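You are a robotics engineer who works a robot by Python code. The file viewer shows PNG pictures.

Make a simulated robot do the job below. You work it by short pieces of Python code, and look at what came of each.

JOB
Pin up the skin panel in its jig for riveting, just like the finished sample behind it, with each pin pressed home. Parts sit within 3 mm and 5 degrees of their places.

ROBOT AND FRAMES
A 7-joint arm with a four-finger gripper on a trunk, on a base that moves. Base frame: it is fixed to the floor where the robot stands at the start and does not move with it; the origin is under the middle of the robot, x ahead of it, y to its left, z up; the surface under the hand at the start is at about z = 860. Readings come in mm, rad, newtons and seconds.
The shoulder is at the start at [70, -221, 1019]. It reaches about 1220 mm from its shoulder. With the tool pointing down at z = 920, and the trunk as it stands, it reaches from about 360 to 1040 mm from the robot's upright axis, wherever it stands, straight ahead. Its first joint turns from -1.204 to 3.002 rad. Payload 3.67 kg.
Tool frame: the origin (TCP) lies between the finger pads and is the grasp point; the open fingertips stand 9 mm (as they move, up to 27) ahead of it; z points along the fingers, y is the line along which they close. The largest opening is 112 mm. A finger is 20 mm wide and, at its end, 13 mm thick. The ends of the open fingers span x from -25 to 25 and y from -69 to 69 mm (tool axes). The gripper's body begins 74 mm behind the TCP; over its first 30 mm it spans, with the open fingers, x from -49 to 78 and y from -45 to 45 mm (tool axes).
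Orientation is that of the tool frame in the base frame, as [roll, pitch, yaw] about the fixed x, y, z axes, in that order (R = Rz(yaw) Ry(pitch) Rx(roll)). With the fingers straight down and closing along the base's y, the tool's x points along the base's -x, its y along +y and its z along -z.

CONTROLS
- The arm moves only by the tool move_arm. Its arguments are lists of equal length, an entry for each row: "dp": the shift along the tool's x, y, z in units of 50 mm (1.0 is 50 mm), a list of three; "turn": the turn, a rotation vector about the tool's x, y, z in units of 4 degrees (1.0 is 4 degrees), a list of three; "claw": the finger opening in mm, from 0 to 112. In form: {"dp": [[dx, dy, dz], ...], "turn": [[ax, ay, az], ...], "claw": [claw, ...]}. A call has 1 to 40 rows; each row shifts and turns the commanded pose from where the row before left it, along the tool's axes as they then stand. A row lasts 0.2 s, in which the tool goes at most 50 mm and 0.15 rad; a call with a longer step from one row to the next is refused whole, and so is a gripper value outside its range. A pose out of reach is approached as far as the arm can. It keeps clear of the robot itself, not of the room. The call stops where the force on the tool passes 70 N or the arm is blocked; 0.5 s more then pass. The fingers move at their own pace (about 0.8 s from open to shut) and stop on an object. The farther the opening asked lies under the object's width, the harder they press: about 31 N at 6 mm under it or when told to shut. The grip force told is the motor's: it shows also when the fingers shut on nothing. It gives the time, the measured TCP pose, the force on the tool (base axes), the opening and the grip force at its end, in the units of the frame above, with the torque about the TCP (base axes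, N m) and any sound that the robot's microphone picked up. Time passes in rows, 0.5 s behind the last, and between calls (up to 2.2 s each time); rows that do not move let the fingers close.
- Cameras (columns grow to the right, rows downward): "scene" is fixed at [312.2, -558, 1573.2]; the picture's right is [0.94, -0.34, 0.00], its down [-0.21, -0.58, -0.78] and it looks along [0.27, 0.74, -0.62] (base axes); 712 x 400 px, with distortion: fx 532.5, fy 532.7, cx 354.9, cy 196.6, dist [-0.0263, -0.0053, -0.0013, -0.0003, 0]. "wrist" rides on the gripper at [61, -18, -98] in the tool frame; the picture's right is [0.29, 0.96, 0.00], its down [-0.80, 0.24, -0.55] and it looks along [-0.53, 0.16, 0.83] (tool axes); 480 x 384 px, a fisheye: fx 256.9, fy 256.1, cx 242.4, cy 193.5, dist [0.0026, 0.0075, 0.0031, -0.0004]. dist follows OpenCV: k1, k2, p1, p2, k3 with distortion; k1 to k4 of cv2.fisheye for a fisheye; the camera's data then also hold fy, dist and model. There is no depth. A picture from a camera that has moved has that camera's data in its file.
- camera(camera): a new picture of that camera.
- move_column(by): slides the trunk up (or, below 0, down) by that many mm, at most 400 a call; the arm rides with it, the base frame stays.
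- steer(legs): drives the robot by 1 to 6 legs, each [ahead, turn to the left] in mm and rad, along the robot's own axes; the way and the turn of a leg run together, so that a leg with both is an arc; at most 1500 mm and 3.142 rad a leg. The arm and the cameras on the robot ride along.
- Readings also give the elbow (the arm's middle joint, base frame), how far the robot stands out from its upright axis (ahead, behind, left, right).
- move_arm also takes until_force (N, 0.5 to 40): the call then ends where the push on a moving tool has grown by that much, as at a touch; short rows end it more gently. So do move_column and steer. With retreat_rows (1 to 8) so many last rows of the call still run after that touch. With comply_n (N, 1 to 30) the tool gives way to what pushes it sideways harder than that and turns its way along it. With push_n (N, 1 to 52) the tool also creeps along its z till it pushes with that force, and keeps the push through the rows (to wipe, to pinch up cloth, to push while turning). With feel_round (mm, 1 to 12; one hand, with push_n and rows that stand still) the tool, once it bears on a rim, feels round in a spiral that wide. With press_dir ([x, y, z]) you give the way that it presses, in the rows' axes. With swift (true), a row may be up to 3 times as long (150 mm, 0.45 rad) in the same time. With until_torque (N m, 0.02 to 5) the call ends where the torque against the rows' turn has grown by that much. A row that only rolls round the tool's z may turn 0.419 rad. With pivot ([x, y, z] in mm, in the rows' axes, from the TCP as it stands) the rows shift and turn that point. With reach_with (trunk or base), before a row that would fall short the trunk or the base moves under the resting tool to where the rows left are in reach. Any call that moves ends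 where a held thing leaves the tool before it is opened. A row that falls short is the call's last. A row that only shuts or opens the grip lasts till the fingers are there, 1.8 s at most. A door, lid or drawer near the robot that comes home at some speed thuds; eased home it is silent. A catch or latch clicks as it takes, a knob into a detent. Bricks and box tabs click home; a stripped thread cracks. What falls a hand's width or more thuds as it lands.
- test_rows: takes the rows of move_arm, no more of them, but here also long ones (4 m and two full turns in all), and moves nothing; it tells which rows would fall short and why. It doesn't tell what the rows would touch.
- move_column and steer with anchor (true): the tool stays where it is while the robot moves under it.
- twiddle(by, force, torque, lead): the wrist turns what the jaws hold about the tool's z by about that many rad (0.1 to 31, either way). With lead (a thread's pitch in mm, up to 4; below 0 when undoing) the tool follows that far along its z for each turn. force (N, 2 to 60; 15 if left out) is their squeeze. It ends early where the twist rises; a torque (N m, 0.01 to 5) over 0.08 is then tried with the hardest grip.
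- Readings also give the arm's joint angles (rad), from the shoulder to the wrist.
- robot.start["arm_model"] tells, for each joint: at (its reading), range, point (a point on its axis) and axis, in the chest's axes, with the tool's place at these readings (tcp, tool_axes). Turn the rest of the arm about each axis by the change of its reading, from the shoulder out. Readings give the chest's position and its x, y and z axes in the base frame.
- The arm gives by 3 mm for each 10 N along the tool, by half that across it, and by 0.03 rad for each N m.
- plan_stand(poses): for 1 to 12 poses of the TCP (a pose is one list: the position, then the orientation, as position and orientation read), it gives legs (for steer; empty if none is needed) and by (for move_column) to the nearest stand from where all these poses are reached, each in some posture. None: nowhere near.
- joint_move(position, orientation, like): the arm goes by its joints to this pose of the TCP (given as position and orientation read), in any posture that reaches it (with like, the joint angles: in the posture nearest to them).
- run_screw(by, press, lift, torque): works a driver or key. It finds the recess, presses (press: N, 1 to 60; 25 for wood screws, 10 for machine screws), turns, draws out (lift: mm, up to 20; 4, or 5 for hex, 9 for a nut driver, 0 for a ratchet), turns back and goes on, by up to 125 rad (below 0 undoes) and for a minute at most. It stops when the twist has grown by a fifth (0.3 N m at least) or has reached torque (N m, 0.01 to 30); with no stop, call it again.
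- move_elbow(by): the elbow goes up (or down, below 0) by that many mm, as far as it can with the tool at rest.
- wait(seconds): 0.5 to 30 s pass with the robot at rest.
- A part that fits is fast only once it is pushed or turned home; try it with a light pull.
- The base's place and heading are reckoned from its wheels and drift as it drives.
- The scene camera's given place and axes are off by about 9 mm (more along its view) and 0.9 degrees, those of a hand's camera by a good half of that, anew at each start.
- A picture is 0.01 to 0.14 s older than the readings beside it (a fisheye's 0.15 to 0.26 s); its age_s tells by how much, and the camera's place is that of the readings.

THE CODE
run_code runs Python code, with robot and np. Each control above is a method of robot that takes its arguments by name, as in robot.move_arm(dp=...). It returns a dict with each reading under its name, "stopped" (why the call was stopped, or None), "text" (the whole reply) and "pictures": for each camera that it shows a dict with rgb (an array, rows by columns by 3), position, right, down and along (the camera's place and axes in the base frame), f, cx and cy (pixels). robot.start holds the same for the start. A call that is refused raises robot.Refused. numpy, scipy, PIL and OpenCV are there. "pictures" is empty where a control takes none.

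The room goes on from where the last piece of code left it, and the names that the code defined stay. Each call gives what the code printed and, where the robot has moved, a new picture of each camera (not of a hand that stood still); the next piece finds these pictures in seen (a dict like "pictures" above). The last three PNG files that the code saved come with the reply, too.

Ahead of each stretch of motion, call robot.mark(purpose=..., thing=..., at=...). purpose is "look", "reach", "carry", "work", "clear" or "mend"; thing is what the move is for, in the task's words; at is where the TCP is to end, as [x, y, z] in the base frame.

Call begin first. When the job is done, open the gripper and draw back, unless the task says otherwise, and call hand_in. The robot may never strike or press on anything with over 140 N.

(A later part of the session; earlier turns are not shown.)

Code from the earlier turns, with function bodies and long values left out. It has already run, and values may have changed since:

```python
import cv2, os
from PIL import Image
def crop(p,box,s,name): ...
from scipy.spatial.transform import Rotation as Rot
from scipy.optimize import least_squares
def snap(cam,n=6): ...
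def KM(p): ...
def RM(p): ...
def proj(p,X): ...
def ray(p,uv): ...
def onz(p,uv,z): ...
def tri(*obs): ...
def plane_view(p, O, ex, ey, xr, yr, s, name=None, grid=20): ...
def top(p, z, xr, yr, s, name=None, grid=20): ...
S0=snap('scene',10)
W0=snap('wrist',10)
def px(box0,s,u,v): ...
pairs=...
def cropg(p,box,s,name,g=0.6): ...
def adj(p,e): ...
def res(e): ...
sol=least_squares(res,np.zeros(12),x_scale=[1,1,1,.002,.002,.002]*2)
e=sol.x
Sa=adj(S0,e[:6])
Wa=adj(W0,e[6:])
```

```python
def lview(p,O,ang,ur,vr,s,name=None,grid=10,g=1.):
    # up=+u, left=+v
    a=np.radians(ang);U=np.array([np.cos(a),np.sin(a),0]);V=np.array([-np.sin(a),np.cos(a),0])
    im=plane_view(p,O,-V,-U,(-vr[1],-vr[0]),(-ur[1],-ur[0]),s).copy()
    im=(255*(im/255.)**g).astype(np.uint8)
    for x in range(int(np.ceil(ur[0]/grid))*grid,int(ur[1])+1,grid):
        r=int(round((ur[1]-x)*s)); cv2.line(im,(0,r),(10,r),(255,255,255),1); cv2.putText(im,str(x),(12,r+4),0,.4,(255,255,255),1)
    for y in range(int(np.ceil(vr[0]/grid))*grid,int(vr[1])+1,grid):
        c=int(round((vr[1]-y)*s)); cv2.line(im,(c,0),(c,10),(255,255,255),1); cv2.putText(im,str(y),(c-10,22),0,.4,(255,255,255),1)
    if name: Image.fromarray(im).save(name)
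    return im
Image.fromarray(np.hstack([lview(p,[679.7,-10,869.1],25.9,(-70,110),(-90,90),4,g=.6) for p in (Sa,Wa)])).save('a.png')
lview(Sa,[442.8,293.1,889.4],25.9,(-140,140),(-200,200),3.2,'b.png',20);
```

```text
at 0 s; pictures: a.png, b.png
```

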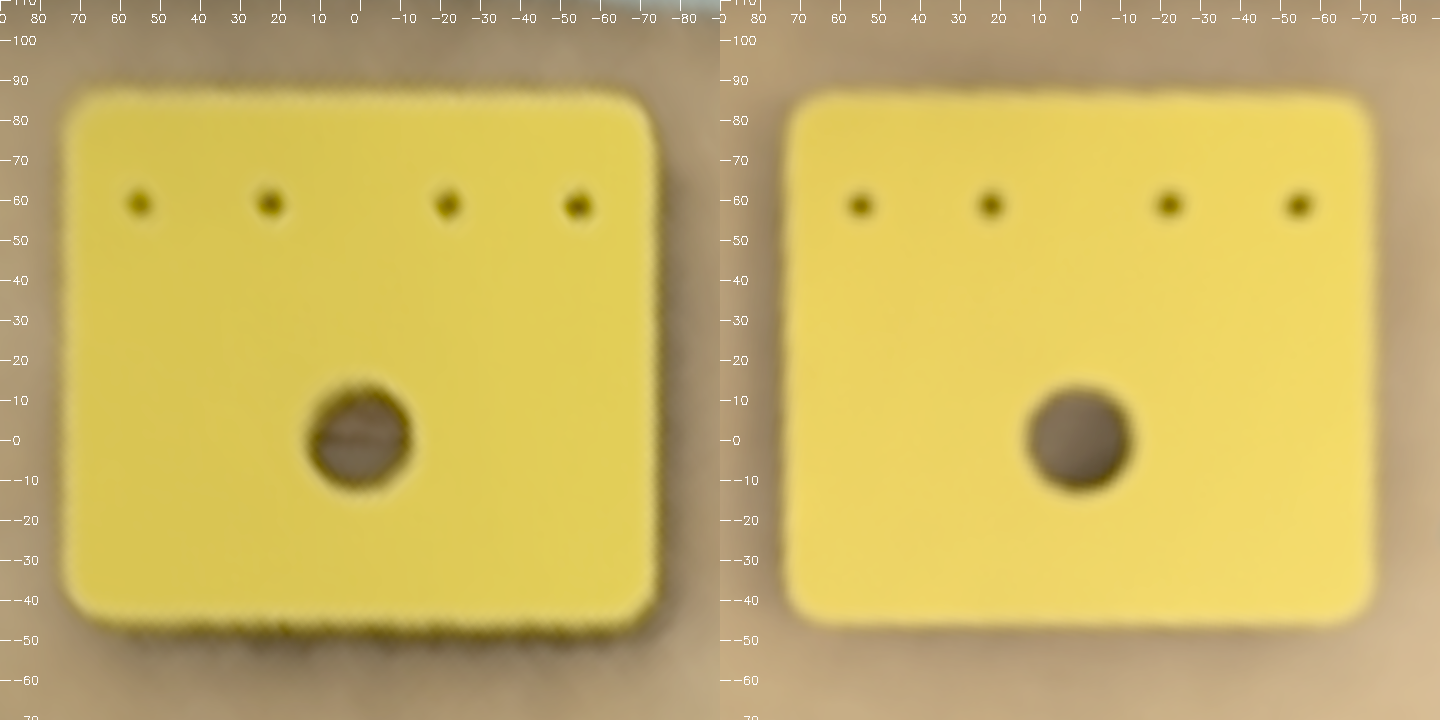

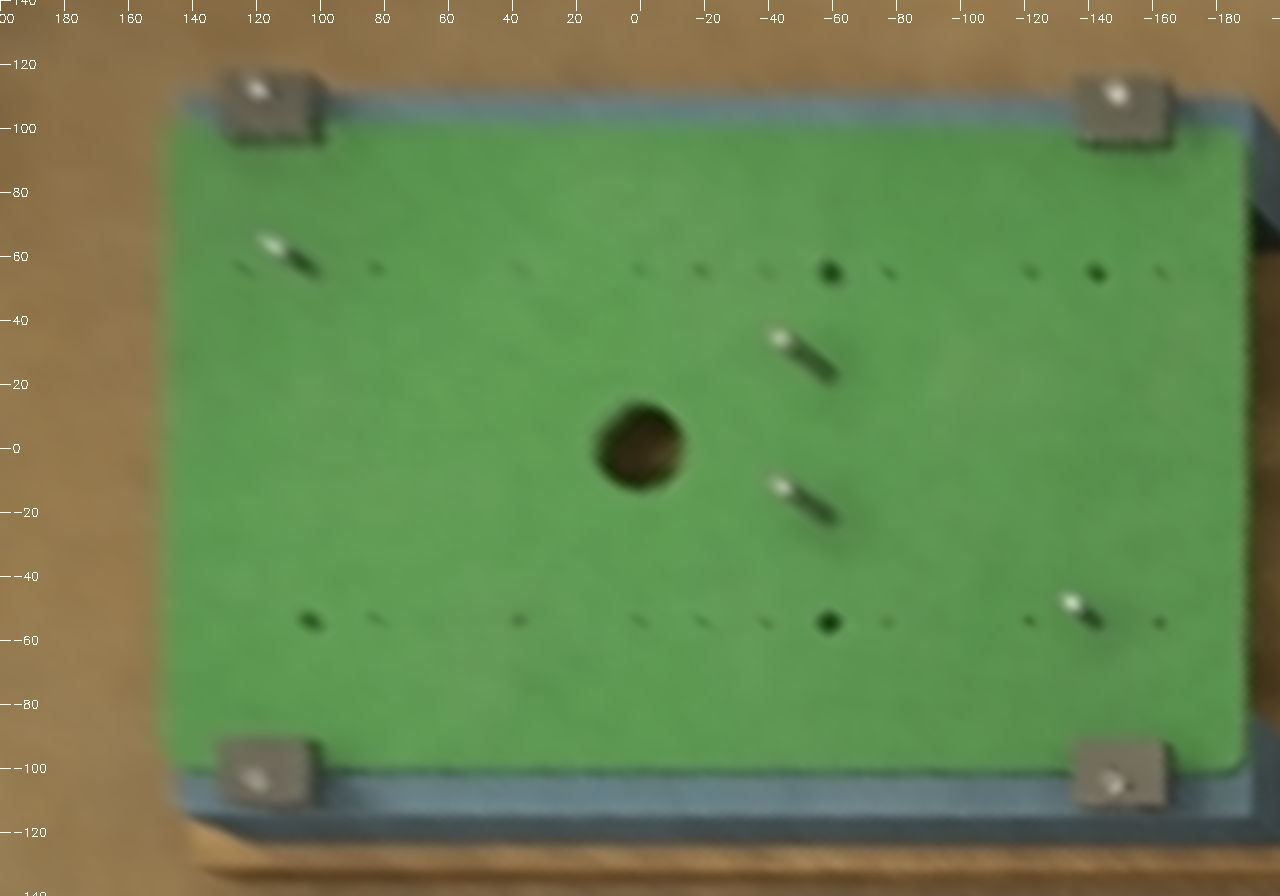

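```python
from scipy.spatial.transform import Slerp
from scipy.ndimage import gaussian_filter1d
R0=np.diag([-1.,1,-1])
def RT(yaw,tilt=0,roll=0): return Rot.from_euler('z',yaw,degrees=True).as_matrix()@R0@Rot.from_euler('y',-tilt,degrees=True).as_matrix()@Rot.from_euler('x',roll,degrees=True).as_matrix()
def pose(r): return np.array(r['position'],float),Rot.from_euler('xyz',r['orientation']).as_matrix()
def UV(a):
    a=np.radians(a);return np.array([np.cos(a),np.sin(a),0]),np.array([-np.sin(a),np.cos(a),0])
Z=np.array([0,0,1.])
class St: pass
st=St(); st.r=robot.start; st.claw=112.
def rows(wps,claw=None,v=40,w=0.13,start=None,rnd=12,n=None):
    p0,r0=start or pose(st.r)
    P=[p0]+[np.array(a[0],float) for a in wps]; Rs=[r0]+[a[1] for a in wps]
    Q=Rot.from_matrix(np.array(Rs))
    d=[max(np.linalg.norm(P[i+1]-P[i])/v,(Q[i].inv()*Q[i+1]).magnitude()/w,1e-3) for i in range(len(wps))]
    T=np.r_[0,np.cumsum(d)];N=801;tt=np.linspace(0,T[-1],N)
    PP=np.stack([np.interp(tt,T,np.array(P)[:,k]) for k in range(3)],1)
    if len(wps)>1 and rnd:
        sg=min(rnd/v/T[-1]*N,N/6); m=N-1
        ext=np.r_[2*PP[0]-PP[:0:-1],PP,2*PP[-1]-PP[-2::-1]]
        PP=gaussian_filter1d(ext,sg,axis=0)[m:m+N]
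    if n is None: n=int(np.ceil(T[-1]+(2 if T[-1]>1.5 else 0)))
    sp=np.minimum(1,np.minimum(np.arange(n)+.6,n-np.arange(n)-.4)/2.2); s=np.r_[0,np.cumsum(sp)];s=np.clip(s/s[-1]*T[-1],0,T[-1])
    ps=np.stack([np.interp(s,tt,PP[:,k]) for k in range(3)],1); qs=Slerp(T,Q)(s)
    dp=[(qs[i].inv().apply(ps[i+1]-ps[i])/50).tolist() for i in range(n)]
    tn=[(np.degrees((qs[i].inv()*qs[i+1]).as_rotvec())/4).tolist() for i in range(n)]
    c=st.claw if claw is None else claw
    return dict(dp=dp,turn=tn,claw=[float(c)]*n)
def ypr(R):
    y=R[:,1]; M=R@np.eye(3); yaw=np.degrees(np.arctan2(-R[1,0],-R[0,0])); tilt=np.degrees(np.arcsin(-R[2,0]))
    D=RT(yaw,tilt).T@R; return np.array([yaw,tilt,np.degrees(np.arctan2(D[2,1],D[1,1]))])
def rep(r):
    p,R=pose(r); print('pos',p,'ytr',ypr(R),'F',r['force'],'T',r['ft_torque'],'w',r['width'],'g',r['grip_force'],'stop',r['stopped'])
    known=('t:','position','orientation','force:','ft_torque','width','grip_force','joint angles','elbow','trunk travel','robot x','stands out','chest')
    for l in r['text'].split('\n'):
        if not l.startswith(known): print('   ',l)
def go(wps,claw=None,v=40,w=0.13,rnd=12,n=None,**kw):
    a=rows(wps,claw,v,w,rnd=rnd,n=n); r=robot.move_arm(**a,**kw); st.r=r; st.claw=a['claw'][-1]; rep(r); return r
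views={}
def view(name,n=6):
    robot.camera(camera='wrist')
    p=snap('wrist',n); p['tcp'],p['R']=pose(st.r); p['w']=st.r['width']; views[name]=p
    print(name,'cam in tool',p['R'].T@(p['position']-p['tcp']),np.degrees(Rot.from_matrix(p['R'].T@RM(p)).as_rotvec())); return p
W0['tcp'],W0['R']=pose(robot.start);W0['w']=111.7;views['w0']=W0
print(W0['R'].T@(W0['position']-W0['tcp']),np.degrees(Rot.from_matrix(W0['R'].T@RM(W0)).as_rotvec()))
print(robot.camera(camera='wrist')['text'])
def test(wps,start=None):
    p,R=start or pose(st.r);dp=[];tn=[]
    for q,S in wps:
        dp.append((R.T@(np.array(q)-p)/50).tolist());tn.append((np.degrees(Rot.from_matrix(R.T@S).as_rotvec())/4).tolist());p,R=np.array(q,float),S
    print(robot.test_rows(dp=dp,turn=tn,claw=[st.claw]*len(dp))['text'])
test([([680,-10,1070],RT(62,22)),([745,-40,970],RT(116,22)),([720,15,885],RT(116,22)),([720,15,970],RT(116,22)),([470,255,970],RT(26,22)),([470,255,910],RT(26,22))])
print(onz(Sa,[px((130,60),6,125,380),px((130,60),6,648,150),px((130,60),6,92,362)],854))
```

```text
[ 58.89 -18.49 -96.73] [-29.01 -21.53  70.94]
taken
every row is in reach
[[237.75 788.75 854.  ]
 [498.6  934.91 854.  ]
 [224.77 810.45 854.  ]]
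at 0 s; pictures: scene, wrist
```

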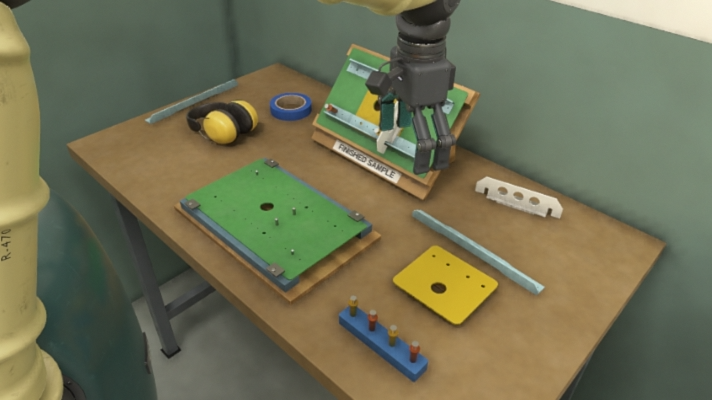

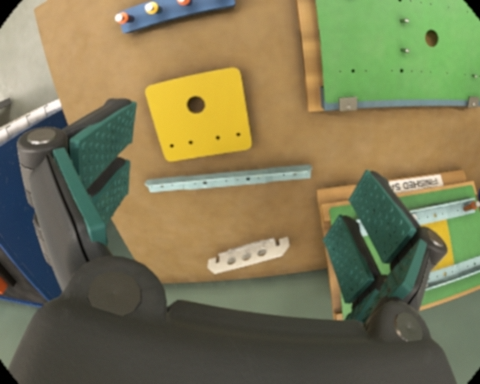

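```python
print(W0['position'],robot.start['pictures']['wrist']['position'])
robot.mark(purpose='reach',thing='yellow doubler plate',at=[690,-10,1060])
r=go([([690,-10,1060],RT(60,22))]); print(r['text'])
print(r['pictures'].keys(), [p['position'] for p in r['pictures'].values()])
W1=view('w1'); print(W1['position']); S1=snap('scene')
crop(W1,(0,0,480,384),3,'a.png')
```

```text
[ 573.5   31.2 1247.1] [ 573.5   31.2 1247.1]
pos [ 692.8   -8.4 1059.4] ytr [60.14 22.    0.03] F [-0.9, 0.3, -1.1] T [-0.02, -0.01, -0.01] w 111.7 g 0.1 stop None
    joints allow a turn about the tool's z of: [2.967, -3.142]
t: 3.5
position: [692.8, -8.4, 1059.4]
orientation: [-3.141, 0.384, -2.092]
force: [-0.9, 0.3, -1.1]
ft_torque: [-0.02, -0.01, -0.01]
width: 111.7
grip_force: 0.1
joint angles: [2.704, 0.305, 0.579, 1.888, -0.372, -0.728, -0.426]
elbow: [309.4, -358.1, 1462.1]
joints allow a turn about the tool's z of: [2.967, -3.142]
trunk travel left (down, up): [-467.0, 373.0]
robot x, y, heading: [0.4, -0.6, 0.001]
stands out: [765.0, 280.0, 300.0, 446.0]
chest position: [0.2, 0.5, 1018.7]
chest axes: [[1.0, 0.0, -0.0003], [0.0, 1.0, 0.0002], [0.0003, -0.0002, 1.0]]
dict_keys([]) []
w1 cam in tool [ 61.68 -17.56 -95.99] [-28.82 -21.49  71.19]
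[ 661.6  -97.9 1125.3]
at 3 s; pictures: scene, wrist, a.png
```

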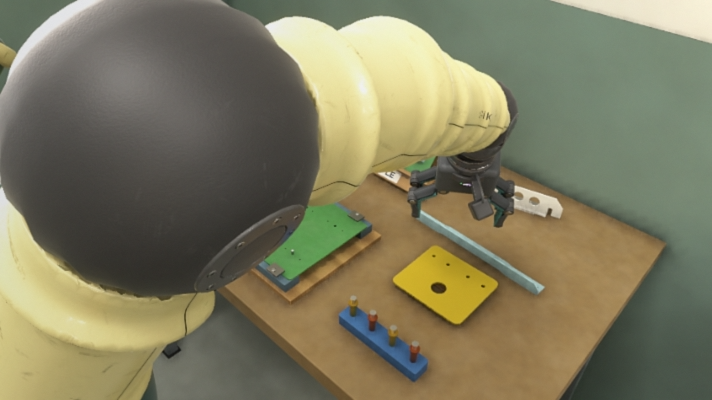

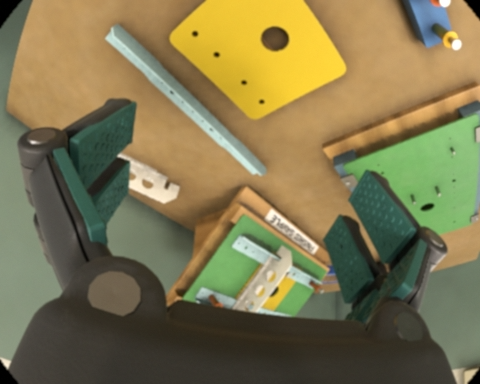

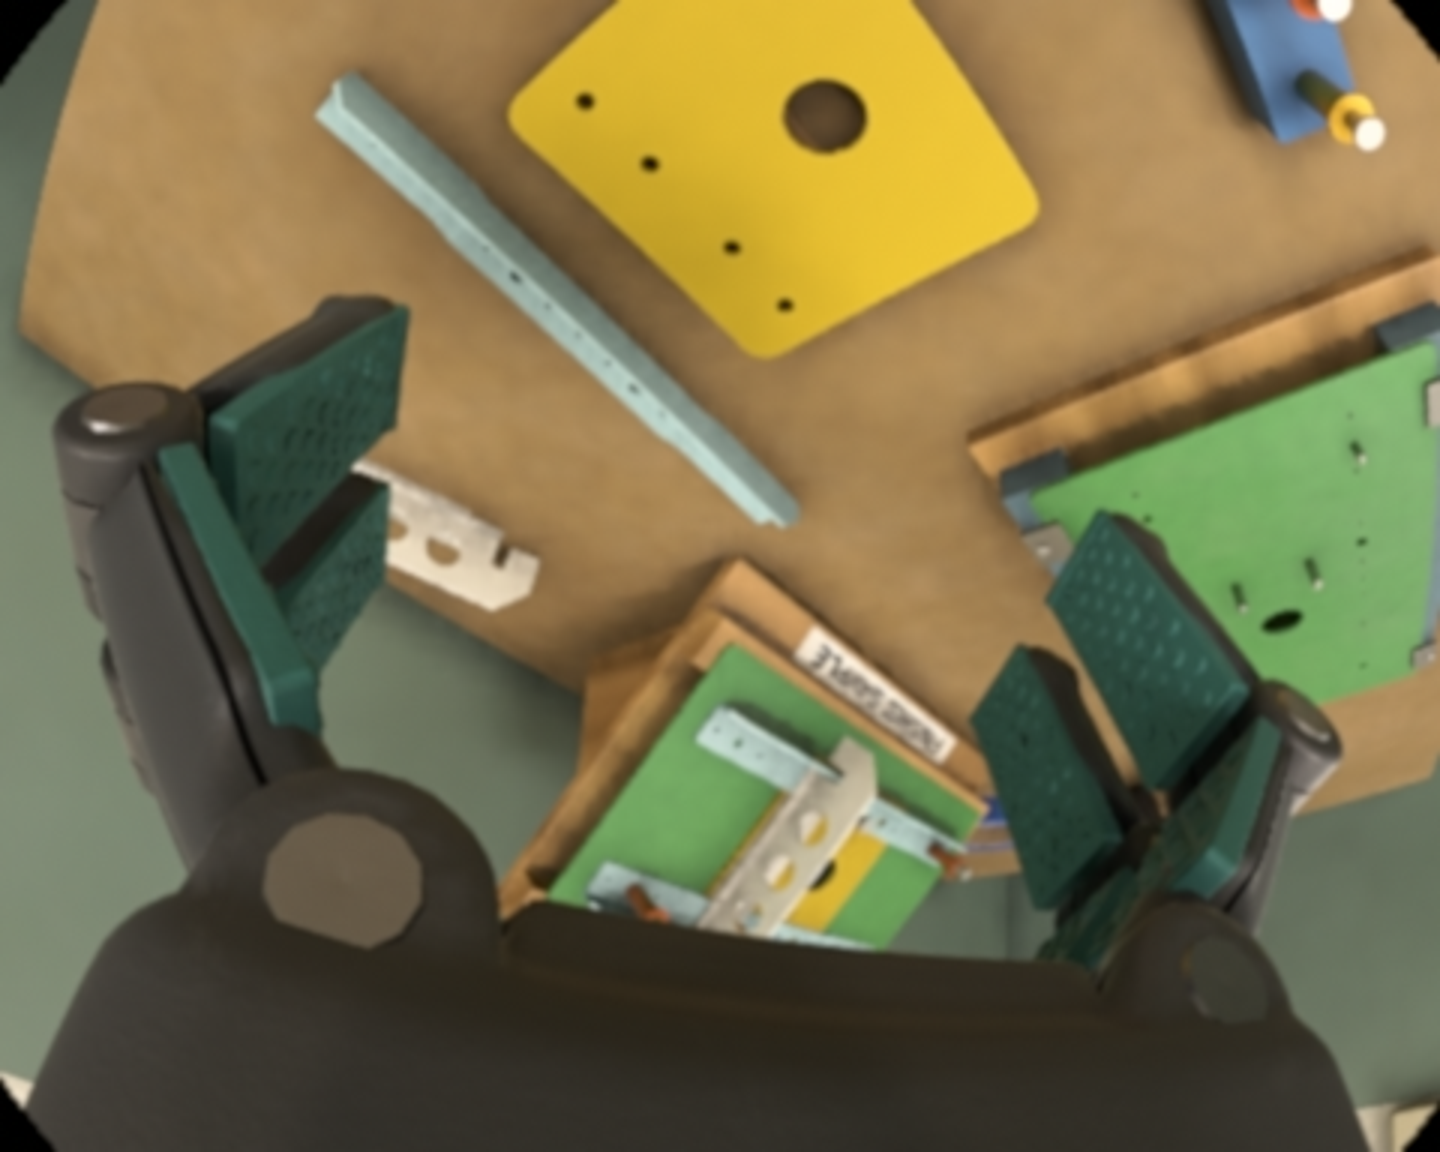

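```python
AM=robot.start['arm_model']
def fk(r):
    q=np.array(r['joint angles'])-AM['at']; R=np.eye(3);t=np.zeros(3)
    for a,p,d in zip(AM['axis'],AM['point'],q):
        a=np.array(a);Ri=Rot.from_rotvec(a/np.linalg.norm(a)*d).as_matrix(); t=t+R@(p-Ri@p); R=R@Ri
    C=np.array(r['chest axes']).T
    return C@(R@AM['tcp']+t)+r['chest position'],Rot.from_matrix(C@R@np.array(AM['tool_axes']).T).as_matrix()
W0['r']=robot.start;W1['r']=r
for p in (W0,W1):
    f,R=fk(p['r']); print('read',p['tcp'],ypr(p['R']),'fk',f,ypr(R),'cam-derived',p['position']-p['R']@[61,-18,-98],'cam in fk',R.T@(p['position']-f),np.degrees(Rot.from_matrix(R.T@RM(p)).as_rotvec()))
print(seen['wrist']['position'])
def virt(p,target,fov,size,name=None,up=Z,g=1.):
    d=np.array(target,float)-p['position'];L=np.linalg.norm(d);d/=L
    ex=np.cross(d,up);ex/=np.linalg.norm(ex);ey=np.cross(d,ex)
    im=plane_view(p,target,ex,ey,(-fov[0]/2,fov[0]/2),(-fov[1]/2,fov[1]/2),size/fov[0])
    im=(255*(im/255.)**g).astype(np.uint8)
    if name: Image.fromarray(im).save(name)
    return im
virt(W1,[770,410,950],(380,300),1200,'a.png');
```

```text
read [ 632.3   49.6 1150.3] [-0.03 -0.06  0.03] fk [ 634.14   50.34 1150.18] [-0.12 -0.01 -0.01] cam-derived [ 634.41   49.11 1149.03] cam in fk [ 60.62 -19.26 -96.91] [-28.96 -21.49  70.86]
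read [ 692.8   -8.4 1059.4] [60.14 22.    0.03] fk [ 692.8    -7.89 1059.29] [59.94 21.97  0.08] cam-derived [ 692.48   -8.08 1057.28] cam in fk [ 62.05 -18.23 -96.18] [-28.97 -21.39  71.04]
[ 661.6  -97.9 1125.3]
at 3 s; pictures: a.png
```

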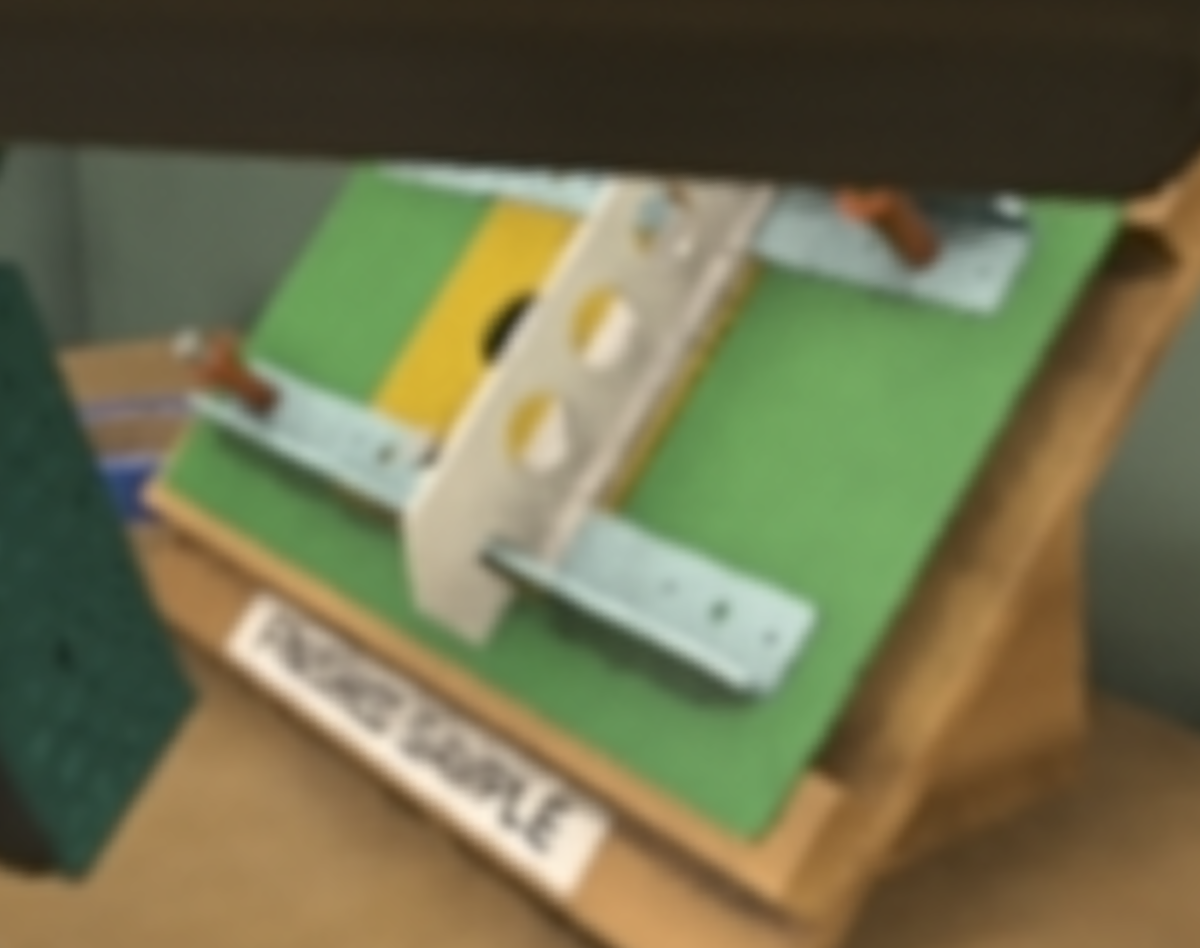

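```python
Mrot=Rot.from_rotvec(np.radians([-28.95,-21.47,71.0])).as_matrix(); Mpos=np.array([61,-18.4,-96.6])
def best(p):
    f,R=fk(p['r']); Rm=Rot.from_matrix([R,p['R'],RM(p)@Mrot.T]).mean().as_matrix()
    return (f+p['tcp']+p['position']-Rm@Mpos)/3,Rm
def mkcam(base,pos,R):
    q=dict(base);q['position']=pos;q['right'],q['down'],q['along']=R.T;return q
def toolcam(p,m): return mkcam(p,Mpos+m[:3],Rot.from_rotvec(m[3:6]).as_matrix()@Mrot)
padobs=[([25,-55.85,9],px((0,80),5,683,115)),([5,-55.85,9],px((0,80),5,661,313)),([-5,-55.85,9],px((0,80),5,651,405)),([-25,-55.85,9],px((0,80),5,642,568)),
([25,55.85,9],px((290,0),4,308,682)),([5,55.85,9],px((290,0),4,238,800)),([-5,55.85,9],px((290,0),4,200,862)),([-25,55.85,9],px((290,0),4,137,960))]
tc=toolcam(W0,np.zeros(6))
for X,u in padobs: print(X,u,proj(tc,X),onz(tc,u,9))
def blob(p,uv,rad=4,dark=True,ch=None):
    a=p['rgb'].astype(float); g=a.mean(2) if ch is None else a[...,ch]
    c=np.array(uv,float)
    for it in range(5):
        R=rad+2; t=np.arange(-R,R+.01,.25);A,B=np.meshgrid(t,t)
        v=cv2.remap(g.astype(np.float32),(A+c[0]).astype(np.float32),(B+c[1]).astype(np.float32),cv2.INTER_LINEAR)
        d=np.hypot(A,B); m=(d>rad)&(d<R)
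        co=np.linalg.lstsq(np.c_[A[m],B[m],np.ones(m.sum())],v[m],rcond=None)[0]
        w=(co[0]*A+co[1]*B+co[2]-v)*(1 if dark else -1); w[d>rad]=0; w=np.clip(w-.3*w.max(),0,None)
        c=c+[np.sum(w*A)/w.sum(),np.sum(w*B)/w.sum()]
    return c
obs={}
def ob(v,k,uv,s=.3): obs[(v,k)]=(np.array(uv,float),s)
for k,(a,b) in pairs.items():
    if k.startswith(('dh','jh')): ob('S',k,blob(S0,a,3),.15);ob('w0',k,blob(W0,b,4),.15)
    else: ob('S',k,a,.4);ob('w0',k,b,.4)
for k,uv in dict(dh4=(585,101),dh3=(650,163),dh2=(732,247),dh1=(785,305)).items(): ob('w1',k,blob(W1,px((0,0),3,*uv),5),.15)
for k,uv in dict(dbig=(825,116),jbig=(1282,621),board_fr=(969,441),strR_fl=(316,116),samp_c=(740,559),ribh1=(443,550),ribcL=(540,561),clampFR=(1044,551),dowF=(1243,608),dowN=(1318,585),sampPin=(966,874),pin1=(1369,133),pin2=(1333,7)).items(): ob('w1',k,px((0,0),3,*uv),.5)
ob('S','pin1',px((325,285),10,284,128),.3);ob('S','pin2',px((325,285),10,480,273),.3)
ob('S','pin3',px((325,285),10,685,426),.3);ob('S','pin4',px((325,285),10,902,587),.3)
ob('S','jhN2',blob(S0,px((160,140),5,520,465),3),.15);ob('w1','jhN2',blob(W1,px((0,0),3,1362,541),3),.2)
X0={}
cal=St();cal.m=np.zeros(6);cal.s=np.zeros(6);cal.v={}
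from scipy.sparse import lil_matrix
def vpose(name,e=None):
    p=views[name]
    if 'best' not in p: p['best']=best(p)
    t,R=p['best']; e=cal.v.get(name,np.zeros(6)) if e is None else e
    return t+e[:3],Rot.from_rotvec(e[3:]).as_matrix()@R
def cam(name,m=None,e=None):
    if name=='S': return adj(S0,cal.s if e is None else e)
    m=cal.m if m is None else m; t,R=vpose(name,e)
    return mkcam(views[name],t+R@(Mpos+m[:3]),R@Rot.from_rotvec(m[3:]).as_matrix()@Mrot)
levels=[['dh1','dh2','dh3','dh4'],['jhF1','jhF2','jhN2','jhN1','jbig']]
def BA(show=True,usepad=True):
    vs=sorted({v for v,k in obs if v!='S'}); ks=[k for k in dict.fromkeys(k for v,k in obs) if sum(1 for v,kk in obs if kk==k)>1]
    for k in ks:
        if k not in X0: X0[k]=tri(*[(cam(v),obs[(v,kk)][0]) for v,kk in obs if kk==k])[0]
    by={v:[k for k in ks if (v,k) in obs] for v in ['S']+vs}
    idx={v:[ks.index(k) for k in by[v]] for v in by}; U={v:np.array([obs[(v,k)][0] for k in by[v]]).reshape(-1,2) for v in by}; SG={v:np.array([obs[(v,k)][1] for k in by[v]])[:,None] for v in by}
    n0=16+6*len(vs)
    PX=np.array([a for a,b in padobs],float);PU=np.array([b for a,b in padobs])
    def f(x):
        X=x[n0:].reshape(-1,3);r=[]
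        for v in by:
            c=cam('S',e=x[:6]) if v=='S' else cam(v,x[6:12],x[16+6*vs.index(v):22+6*vs.index(v)])
            r.append(((proj(c,X[idx[v]])-U[v])/SG[v]).ravel())
        P=PX.copy();P[:,0]+=np.sign(P[:,0])*np.where(abs(P[:,0])>10,x[12],x[13]);P[:,1]+=np.sign(P[:,1])*x[14];P[:,2]+=x[15]
        if usepad: r.append(((proj(toolcam(W0,x[6:12]),P)-PU)/.6).ravel())
        r+=[x[:3]/6,x[3:6]/.01,x[6:9]/3.5,x[9:12]/.006,x[12:16]/.7,(x[16:n0].reshape(-1,6)/[.5,.5,.5,.001,.001,.001]).ravel()]
        for L in levels:
            z=np.array([X[ks.index(k),2] for k in L if k in ks]); 
            if len(z): r.append((z-z.mean())/.2)
        return np.concatenate(r)
    x=np.r_[cal.s,cal.m,np.zeros(4),np.concatenate([cal.v.get(v,np.zeros(6)) for v in vs]),np.concatenate([X0[k] for k in ks])]
    s=least_squares(f,x,x_scale='jac',loss='soft_l1',f_scale=2,max_nfev=25);x=s.x
    sd=np.sqrt(np.diag(np.linalg.inv(s.jac.T@s.jac)))
    cal.s=x[:6];cal.m=x[6:12];cal.pad=x[12:16]
    for i,v in enumerate(vs): cal.v[v]=x[16+6*i:22+6*i]
    for i,k in enumerate(ks): X0[k]=x[n0+3*i:n0+3*i+3]
    print('cost',s.cost,len(s.fun)-len(x),'scene',x[:3],np.degrees(x[3:6]),'mount',x[6:9],np.degrees(x[9:12]),'sd',sd[6:9],np.degrees(sd[9:12]),'pad',x[12:16])
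    for v in vs[-6:]: print(v,cal.v[v][:3],np.degrees(cal.v[v][3:]))
    for i,k in enumerate(ks):
        if show is True or (show and k.startswith(show)): print(k,X0[k],sd[n0+3*i:n0+3*i+3],{v:round(float(np.linalg.norm(proj(cam(v),X0[k])-obs[(v,k)][0])),1) for v in by if (v,k) in obs})
BA()
```

```text
[25, -55.85, 9] [136.2 102.6] [136.09 104.52] [ 25.88 -55.92   9.  ]
[5, -55.85, 9] [131.8 142.2] [131.43 144.76] [  6.37 -55.78   9.  ]
[-5, -55.85, 9] [129.8 160.6] [129.91 162.94] [ -3.71 -56.     9.  ]
[-25, -55.85, 9] [128.  193.2] [128.13 195.3 ] [-23.63 -55.97   9.  ]
[25, 55.85, 9] [366.62 170.12] [363.36 169.44] [25.26 57.86  9.  ]
[5, 55.85, 9] [349.12 199.62] [345.4  200.67] [ 6.23 57.63  9.  ]
[-5, 55.85, 9] [339.62 215.12] [336.79 214.85] [-4.72 57.62  9.  ]
[-25, 55.85, 9] [323.88 239.62] [320.62 240.29] [-24.01  57.6    9.  ]
cost 20.562274783424314 80 scene [ 6.41  8.1  -0.54] [ 0.08 -0.73 -0.3 ] mount [ 0.27 -1.38 -0.75] [-0.04 -0.47 -0.29] sd [0.77 0.44 1.29] [0.12 0.14 0.12] pad [-0.05  0.27  1.33 -0.49]
w0 [0.41 0.51 0.09] [ 0.01 -0.01  0.05]
w1 [-0.46 -0.58 -0.09] [ 0.    0.01 -0.03]
dh1 [710.13  64.99 877.16] [0.69 0.9  1.67] {'S': 0.0, 'w0': 0.2, 'w1': 0.1}
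dh2 [724.22  36.14 877.16] [0.71 0.87 1.68] {'S': 0.1, 'w0': 0.1, 'w1': 0.0}
dh3 [743.54  -3.3  877.17] [0.78 0.89 1.69] {'S': 0.1, 'w0': 0.0, 'w1': 0.0}
dh4 [757.55 -32.01 877.15] [0.84 0.95 1.69] {'S': 0.1, 'w0': 0.1, 'w1': 0.1}
dbig [681.73  -9.09 876.7 ] [0.79 0.96 1.92] {'S': 0.2, 'w0': 0.2, 'w1': 0.0}
pin4 [ 575.3  -131.06  922.63] [1.02 1.24 1.62] {'S': 0.0, 'w0': 0.1}
pin3 [557.11 -93.29 922.68] [1.04 1.1  1.6 ] {'S': 0.2, 'w0': 0.2}
ribh1 [930.82 180.56 890.64] [2.34 2.06 2.53] {'S': 0.3, 'w0': 0.5, 'w1': 0.3}
ribh3 [973.14 127.57 891.85] [2.57 1.81 2.64] {'S': 0.0, 'w0': 0.0}
jbig [447.14 287.68 896.32] [1.63 1.74 1.63] {'S': 0.2, 'w0': 0.2, 'w1': 0.3}
jhF1 [557.1  185.82 896.35] [0.99 1.11 1.62] {'S': 0.0, 'w0': 0.0}
jhF2 [521.15 259.32 896.34] [1.2  1.47 1.63] {'S': 0.0, 'w0': 0.0}
dowF [492.33 244.59 911.79] [1.38 1.72 1.9 ] {'S': 0.2, 'w0': 0.1, 'w1': 0.0}
dowN [452.85 225.77 911.92] [1.55 1.58 1.85] {'S': 0.3, 'w0': 0.2, 'w1': 0.4}
board_fr [641.95 156.83 868.23] [0.87 1.37 2.14] {'S': 0.3, 'w0': 0.3, 'w1': 0.6}
strR_fl [870.66 -60.98 862.53] [1.67 1.28 2.28] {'S': 0.2, 'w0': 0.4, 'w1': 0.7}
samp_c [768.17 229.13 873.13] [1.29 2.09 2.49] {'S': 0.1, 'w0': 0.0, 'w1': 0.2}
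clampFR [608.09 200.43 900.4 ] [0.93 1.52 1.96] {'S': 0.2, 'w0': 0.3, 'w1': 0.3}
clampFL [492.7  430.49 903.81] [1.63 3.85 3.02] {'S': 0.0, 'w0': 0.0}
dowFL [451.6  400.77 906.65] [1.77 3.25 2.66] {'S': 0.0, 'w0': 0.0}
ribcR [1011.79   83.79  867.37] [2.7  1.74 2.74] {'S': 0.0, 'w0': 0.0}
ribcL [895.48 227.48 866.14] [2.17 2.4  2.8 ] {'S': 0.1, 'w0': 0.1, 'w1': 0.2}
sampPin [641.33 496.76 982.26] [1.39 4.48 2.49] {'S': 0.2, 'w0': 0.2, 'w1': 0.0}
pin1 [519.67 -18.7  924.08] [1.18 0.99 1.49] {'S': 0.1, 'w1': 0.2}
pin2 [538.13 -55.18 923.48] [1.14 1.04 1.52] {'S': 0.4, 'w1': 0.6}
jhN2 [424.03 211.83 896.35] [1.63 1.38 1.62] {'S': 0.1, 'w1': 0.1}
at 3 s; pictures: none, as the robot has not moved
```

```python
def cur():
    f,R=fk(st.r);p,R2=pose(st.r); return (f+p)/2,Rot.from_matrix([R,R2]).mean().as_matrix()
st.cmd=vpose('w1')
def go(wps,claw=None,v=40,w=0.13,rnd=12,n=None,start=None,**kw):
    a=rows(wps,claw,v,w,start=start or st.cmd,rnd=rnd,n=n); r=robot.move_arm(**a,**kw); st.r=r; st.claw=a['claw'][-1]; rep(r)
    c=cur(); print('   est',c[0],ypr(c[1]),'minus aim',c[0]-wps[-1][0],np.degrees(Rot.from_matrix(c[1]@wps[-1][1].T).as_rotvec()))
    st.cmd=(np.array(wps[-1][0],float),wps[-1][1]) if (r['stopped'] is None and not ('push_n' in kw or 'comply_n' in kw)) else c
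    return r
U,V=UV(26.05)
Rg=RT(116.05,22); G=X0['dbig']*[1,1,0]+47*U+8.9*V+894*Z
P=G-60*Rg[:,2]
robot.mark(purpose='reach',thing='yellow doubler plate',at=P.tolist())
r=go([(P,Rg)],claw=82)
def view(name,n=6):
    robot.camera(camera='wrist')
    p=snap('wrist',n); p['tcp'],p['R']=pose(st.r); p['w']=st.r['width'];p['r']=st.r; views[name]=p
    b=best(p);print(name,'best',b[0],ypr(b[1]),'read',p['tcp'],'fk',fk(st.r)[0],'cam',p['position']-b[1]@Mpos); return p
W2=view('w2'); crop(W2,(0,0,480,384),3,'a.png')
S2=snap('scene'); crop(S2,(380,130,580,340),5,'b.png')
```

```text
pos [729.5  -0.7 950.9] ytr [116.29  22.     0.15] F [-0.6, 1.1, -0.8] T [-0.02, -0.01, 0.03] w 81.9 g 0.0 stop None
    joints allow a turn about the tool's z of: [3.84, -1.92]
   est [729.32  -0.14 950.63] [116.24  22.02   0.12] minus aim [-0.59  0.5   1.  ] [ 0.06 -0.09  0.15]
w2 best [729.56  -0.63 950.54] [116.19  22.     0.11] read [729.5  -0.7 950.9] fk [729.15   0.41 950.36] cam [730.02  -1.61 950.34]
at 6 s; pictures: scene, wrist, a.png, b.png
```

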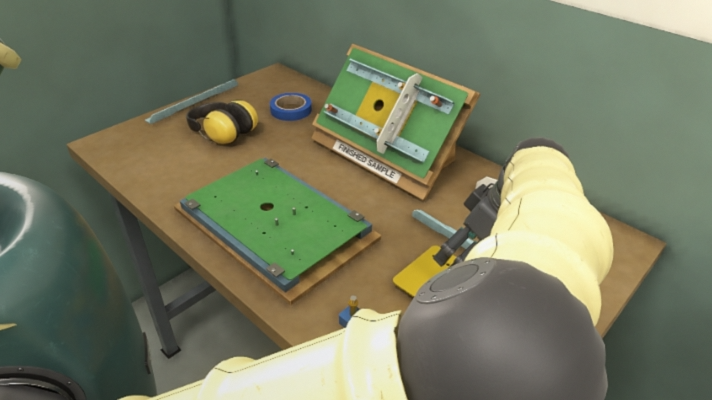

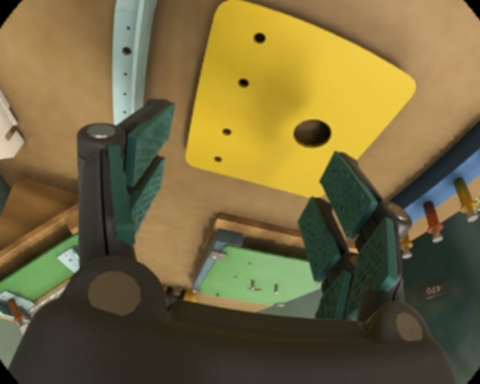

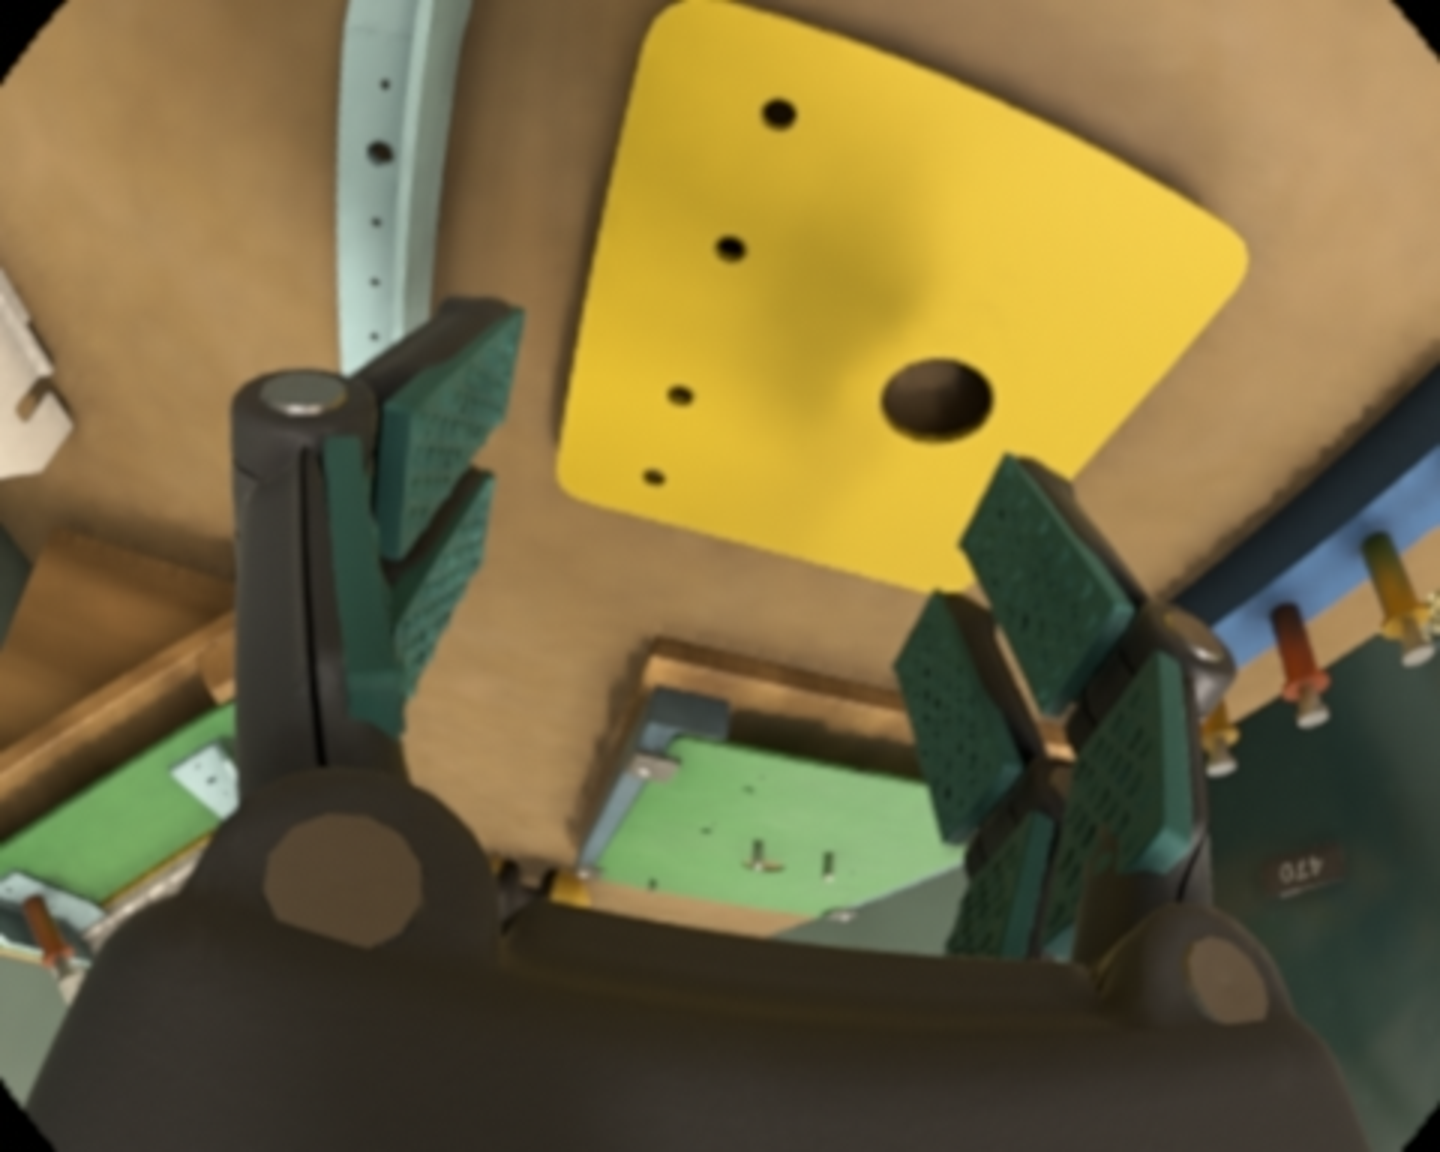

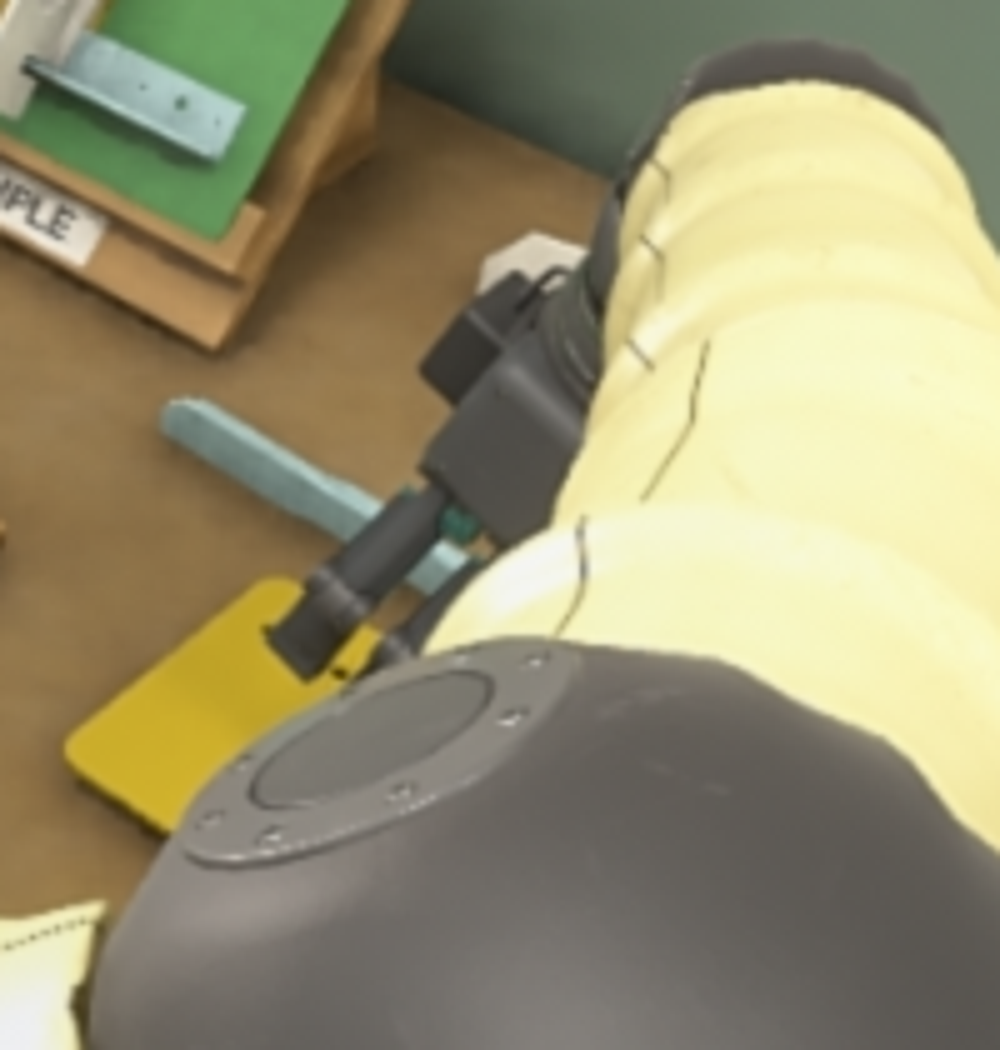

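```python
print(st.r['elbow'],st.r['joint angles'])
crop(S2,(305,35,490,205),7,'a.png')
for k,uv in dict(dh4=(779,114),dh3=(731,248),dh2=(680,395),dh1=(654,477)).items(): ob('w2',k,blob(W2,px((0,0),3,*uv),9 if k in('dh4','dh3') else 6),.25)
ob('w2','jhF1',blob(W2,px((0,0),3,748,790),3),.3);ob('w2','jhF2',blob(W2,px((0,0),3,707,831),3),.3)
for k,uv in dict(pin1=(1221,768),pin2=(1313,718),pin3=(1418,655),dowN=(829,879),board_fr=(656,653)).items(): ob('w2',k,px((0,0),3,*uv),.5)
BA(('d','j','pin'))
lview(cam('w2'),X0['dbig']*[1,1,0]+Z*X0['dh1'][2],26.05,(-60,100),(-85,85),6,'b.png',g=.6)
cropg(W2,(270,105,420,265),8,'c.png')
```

```text
[457.7, -412.7, 1312.5] [2.274, 0.419, 0.841, 1.676, -0.529, -1.056, -1.316]
cost 26.442241461311745 102 scene [ 7.36 10.55 -2.76] [ 0.04 -0.82 -0.29] mount [-0.31 -1.05  0.42] [ 0.01 -0.51 -0.29] sd [0.54 0.36 0.98] [0.09 0.1  0.12] pad [-0.29  0.22  0.73 -0.46]
w0 [0.59 0.49 0.28] [ 0.02 -0.01  0.03]
w1 [-0.33 -1.04 -0.  ] [-0.01 -0.01 -0.03]
w2 [-0.25  0.24 -0.26] [-0.    0.    0.01]
dh1 [710.62  64.77 877.7 ] [0.42 0.58 0.98] {'S': 0.0, 'w0': 0.2, 'w1': 0.1, 'w2': 0.2}
dh2 [724.64  36.02 877.71] [0.41 0.57 0.98] {'S': 0.1, 'w0': 0.1, 'w1': 0.0, 'w2': 0.1}
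dh3 [743.85  -3.3  877.71] [0.44 0.59 0.99] {'S': 0.1, 'w0': 0.0, 'w1': 0.0, 'w2': 0.1}
dh4 [757.8  -31.85 877.72] [0.47 0.64 1.  ] {'S': 0.1, 'w0': 0.1, 'w1': 0.1, 'w2': 0.0}
dbig [682.33  -9.   877.12] [0.58 0.72 1.42] {'S': 0.2, 'w0': 0.2, 'w1': 0.0}
pin4 [ 576.2  -130.53  922.82] [0.78 0.93 1.13] {'S': 0.0, 'w0': 0.1}
pin3 [557.93 -93.08 923.3 ] [0.8  0.82 0.92] {'S': 0.2, 'w0': 0.4, 'w2': 0.3}
jbig [448.52 287.23 895.71] [1.31 1.36 1.08] {'S': 0.1, 'w0': 0.2, 'w1': 0.2}
jhF1 [558.26 185.7  895.71] [0.77 0.82 1.06] {'S': 0.1, 'w0': 0.1, 'w2': 0.3}
jhF2 [522.38 258.99 895.73] [0.96 1.07 1.08] {'S': 0.0, 'w0': 0.0, 'w2': 0.1}
dowF [493.6  244.12 911.38] [1.12 1.45 1.51] {'S': 0.1, 'w0': 0.1, 'w1': 0.0}
dowN [454.33 225.03 911.99] [1.23 1.22 1.27] {'S': 0.5, 'w0': 0.3, 'w1': 0.2, 'w2': 0.3}
dowFL [453.01 400.14 905.84] [1.5  2.88 2.34] {'S': 0.0, 'w0': 0.0}
pin1 [520.83 -18.2  923.61] [0.88 0.75 0.96] {'S': 0.1, 'w1': 0.3, 'w2': 0.2}
pin2 [539.27 -55.19 923.46] [0.84 0.8  0.95] {'S': 0.2, 'w1': 1.0, 'w2': 0.5}
jhN2 [425.51 211.56 895.77] [1.24 1.13 1.07] {'S': 0.1, 'w1': 0.1}
at 6 s; pictures: a.png, b.png, c.png
```

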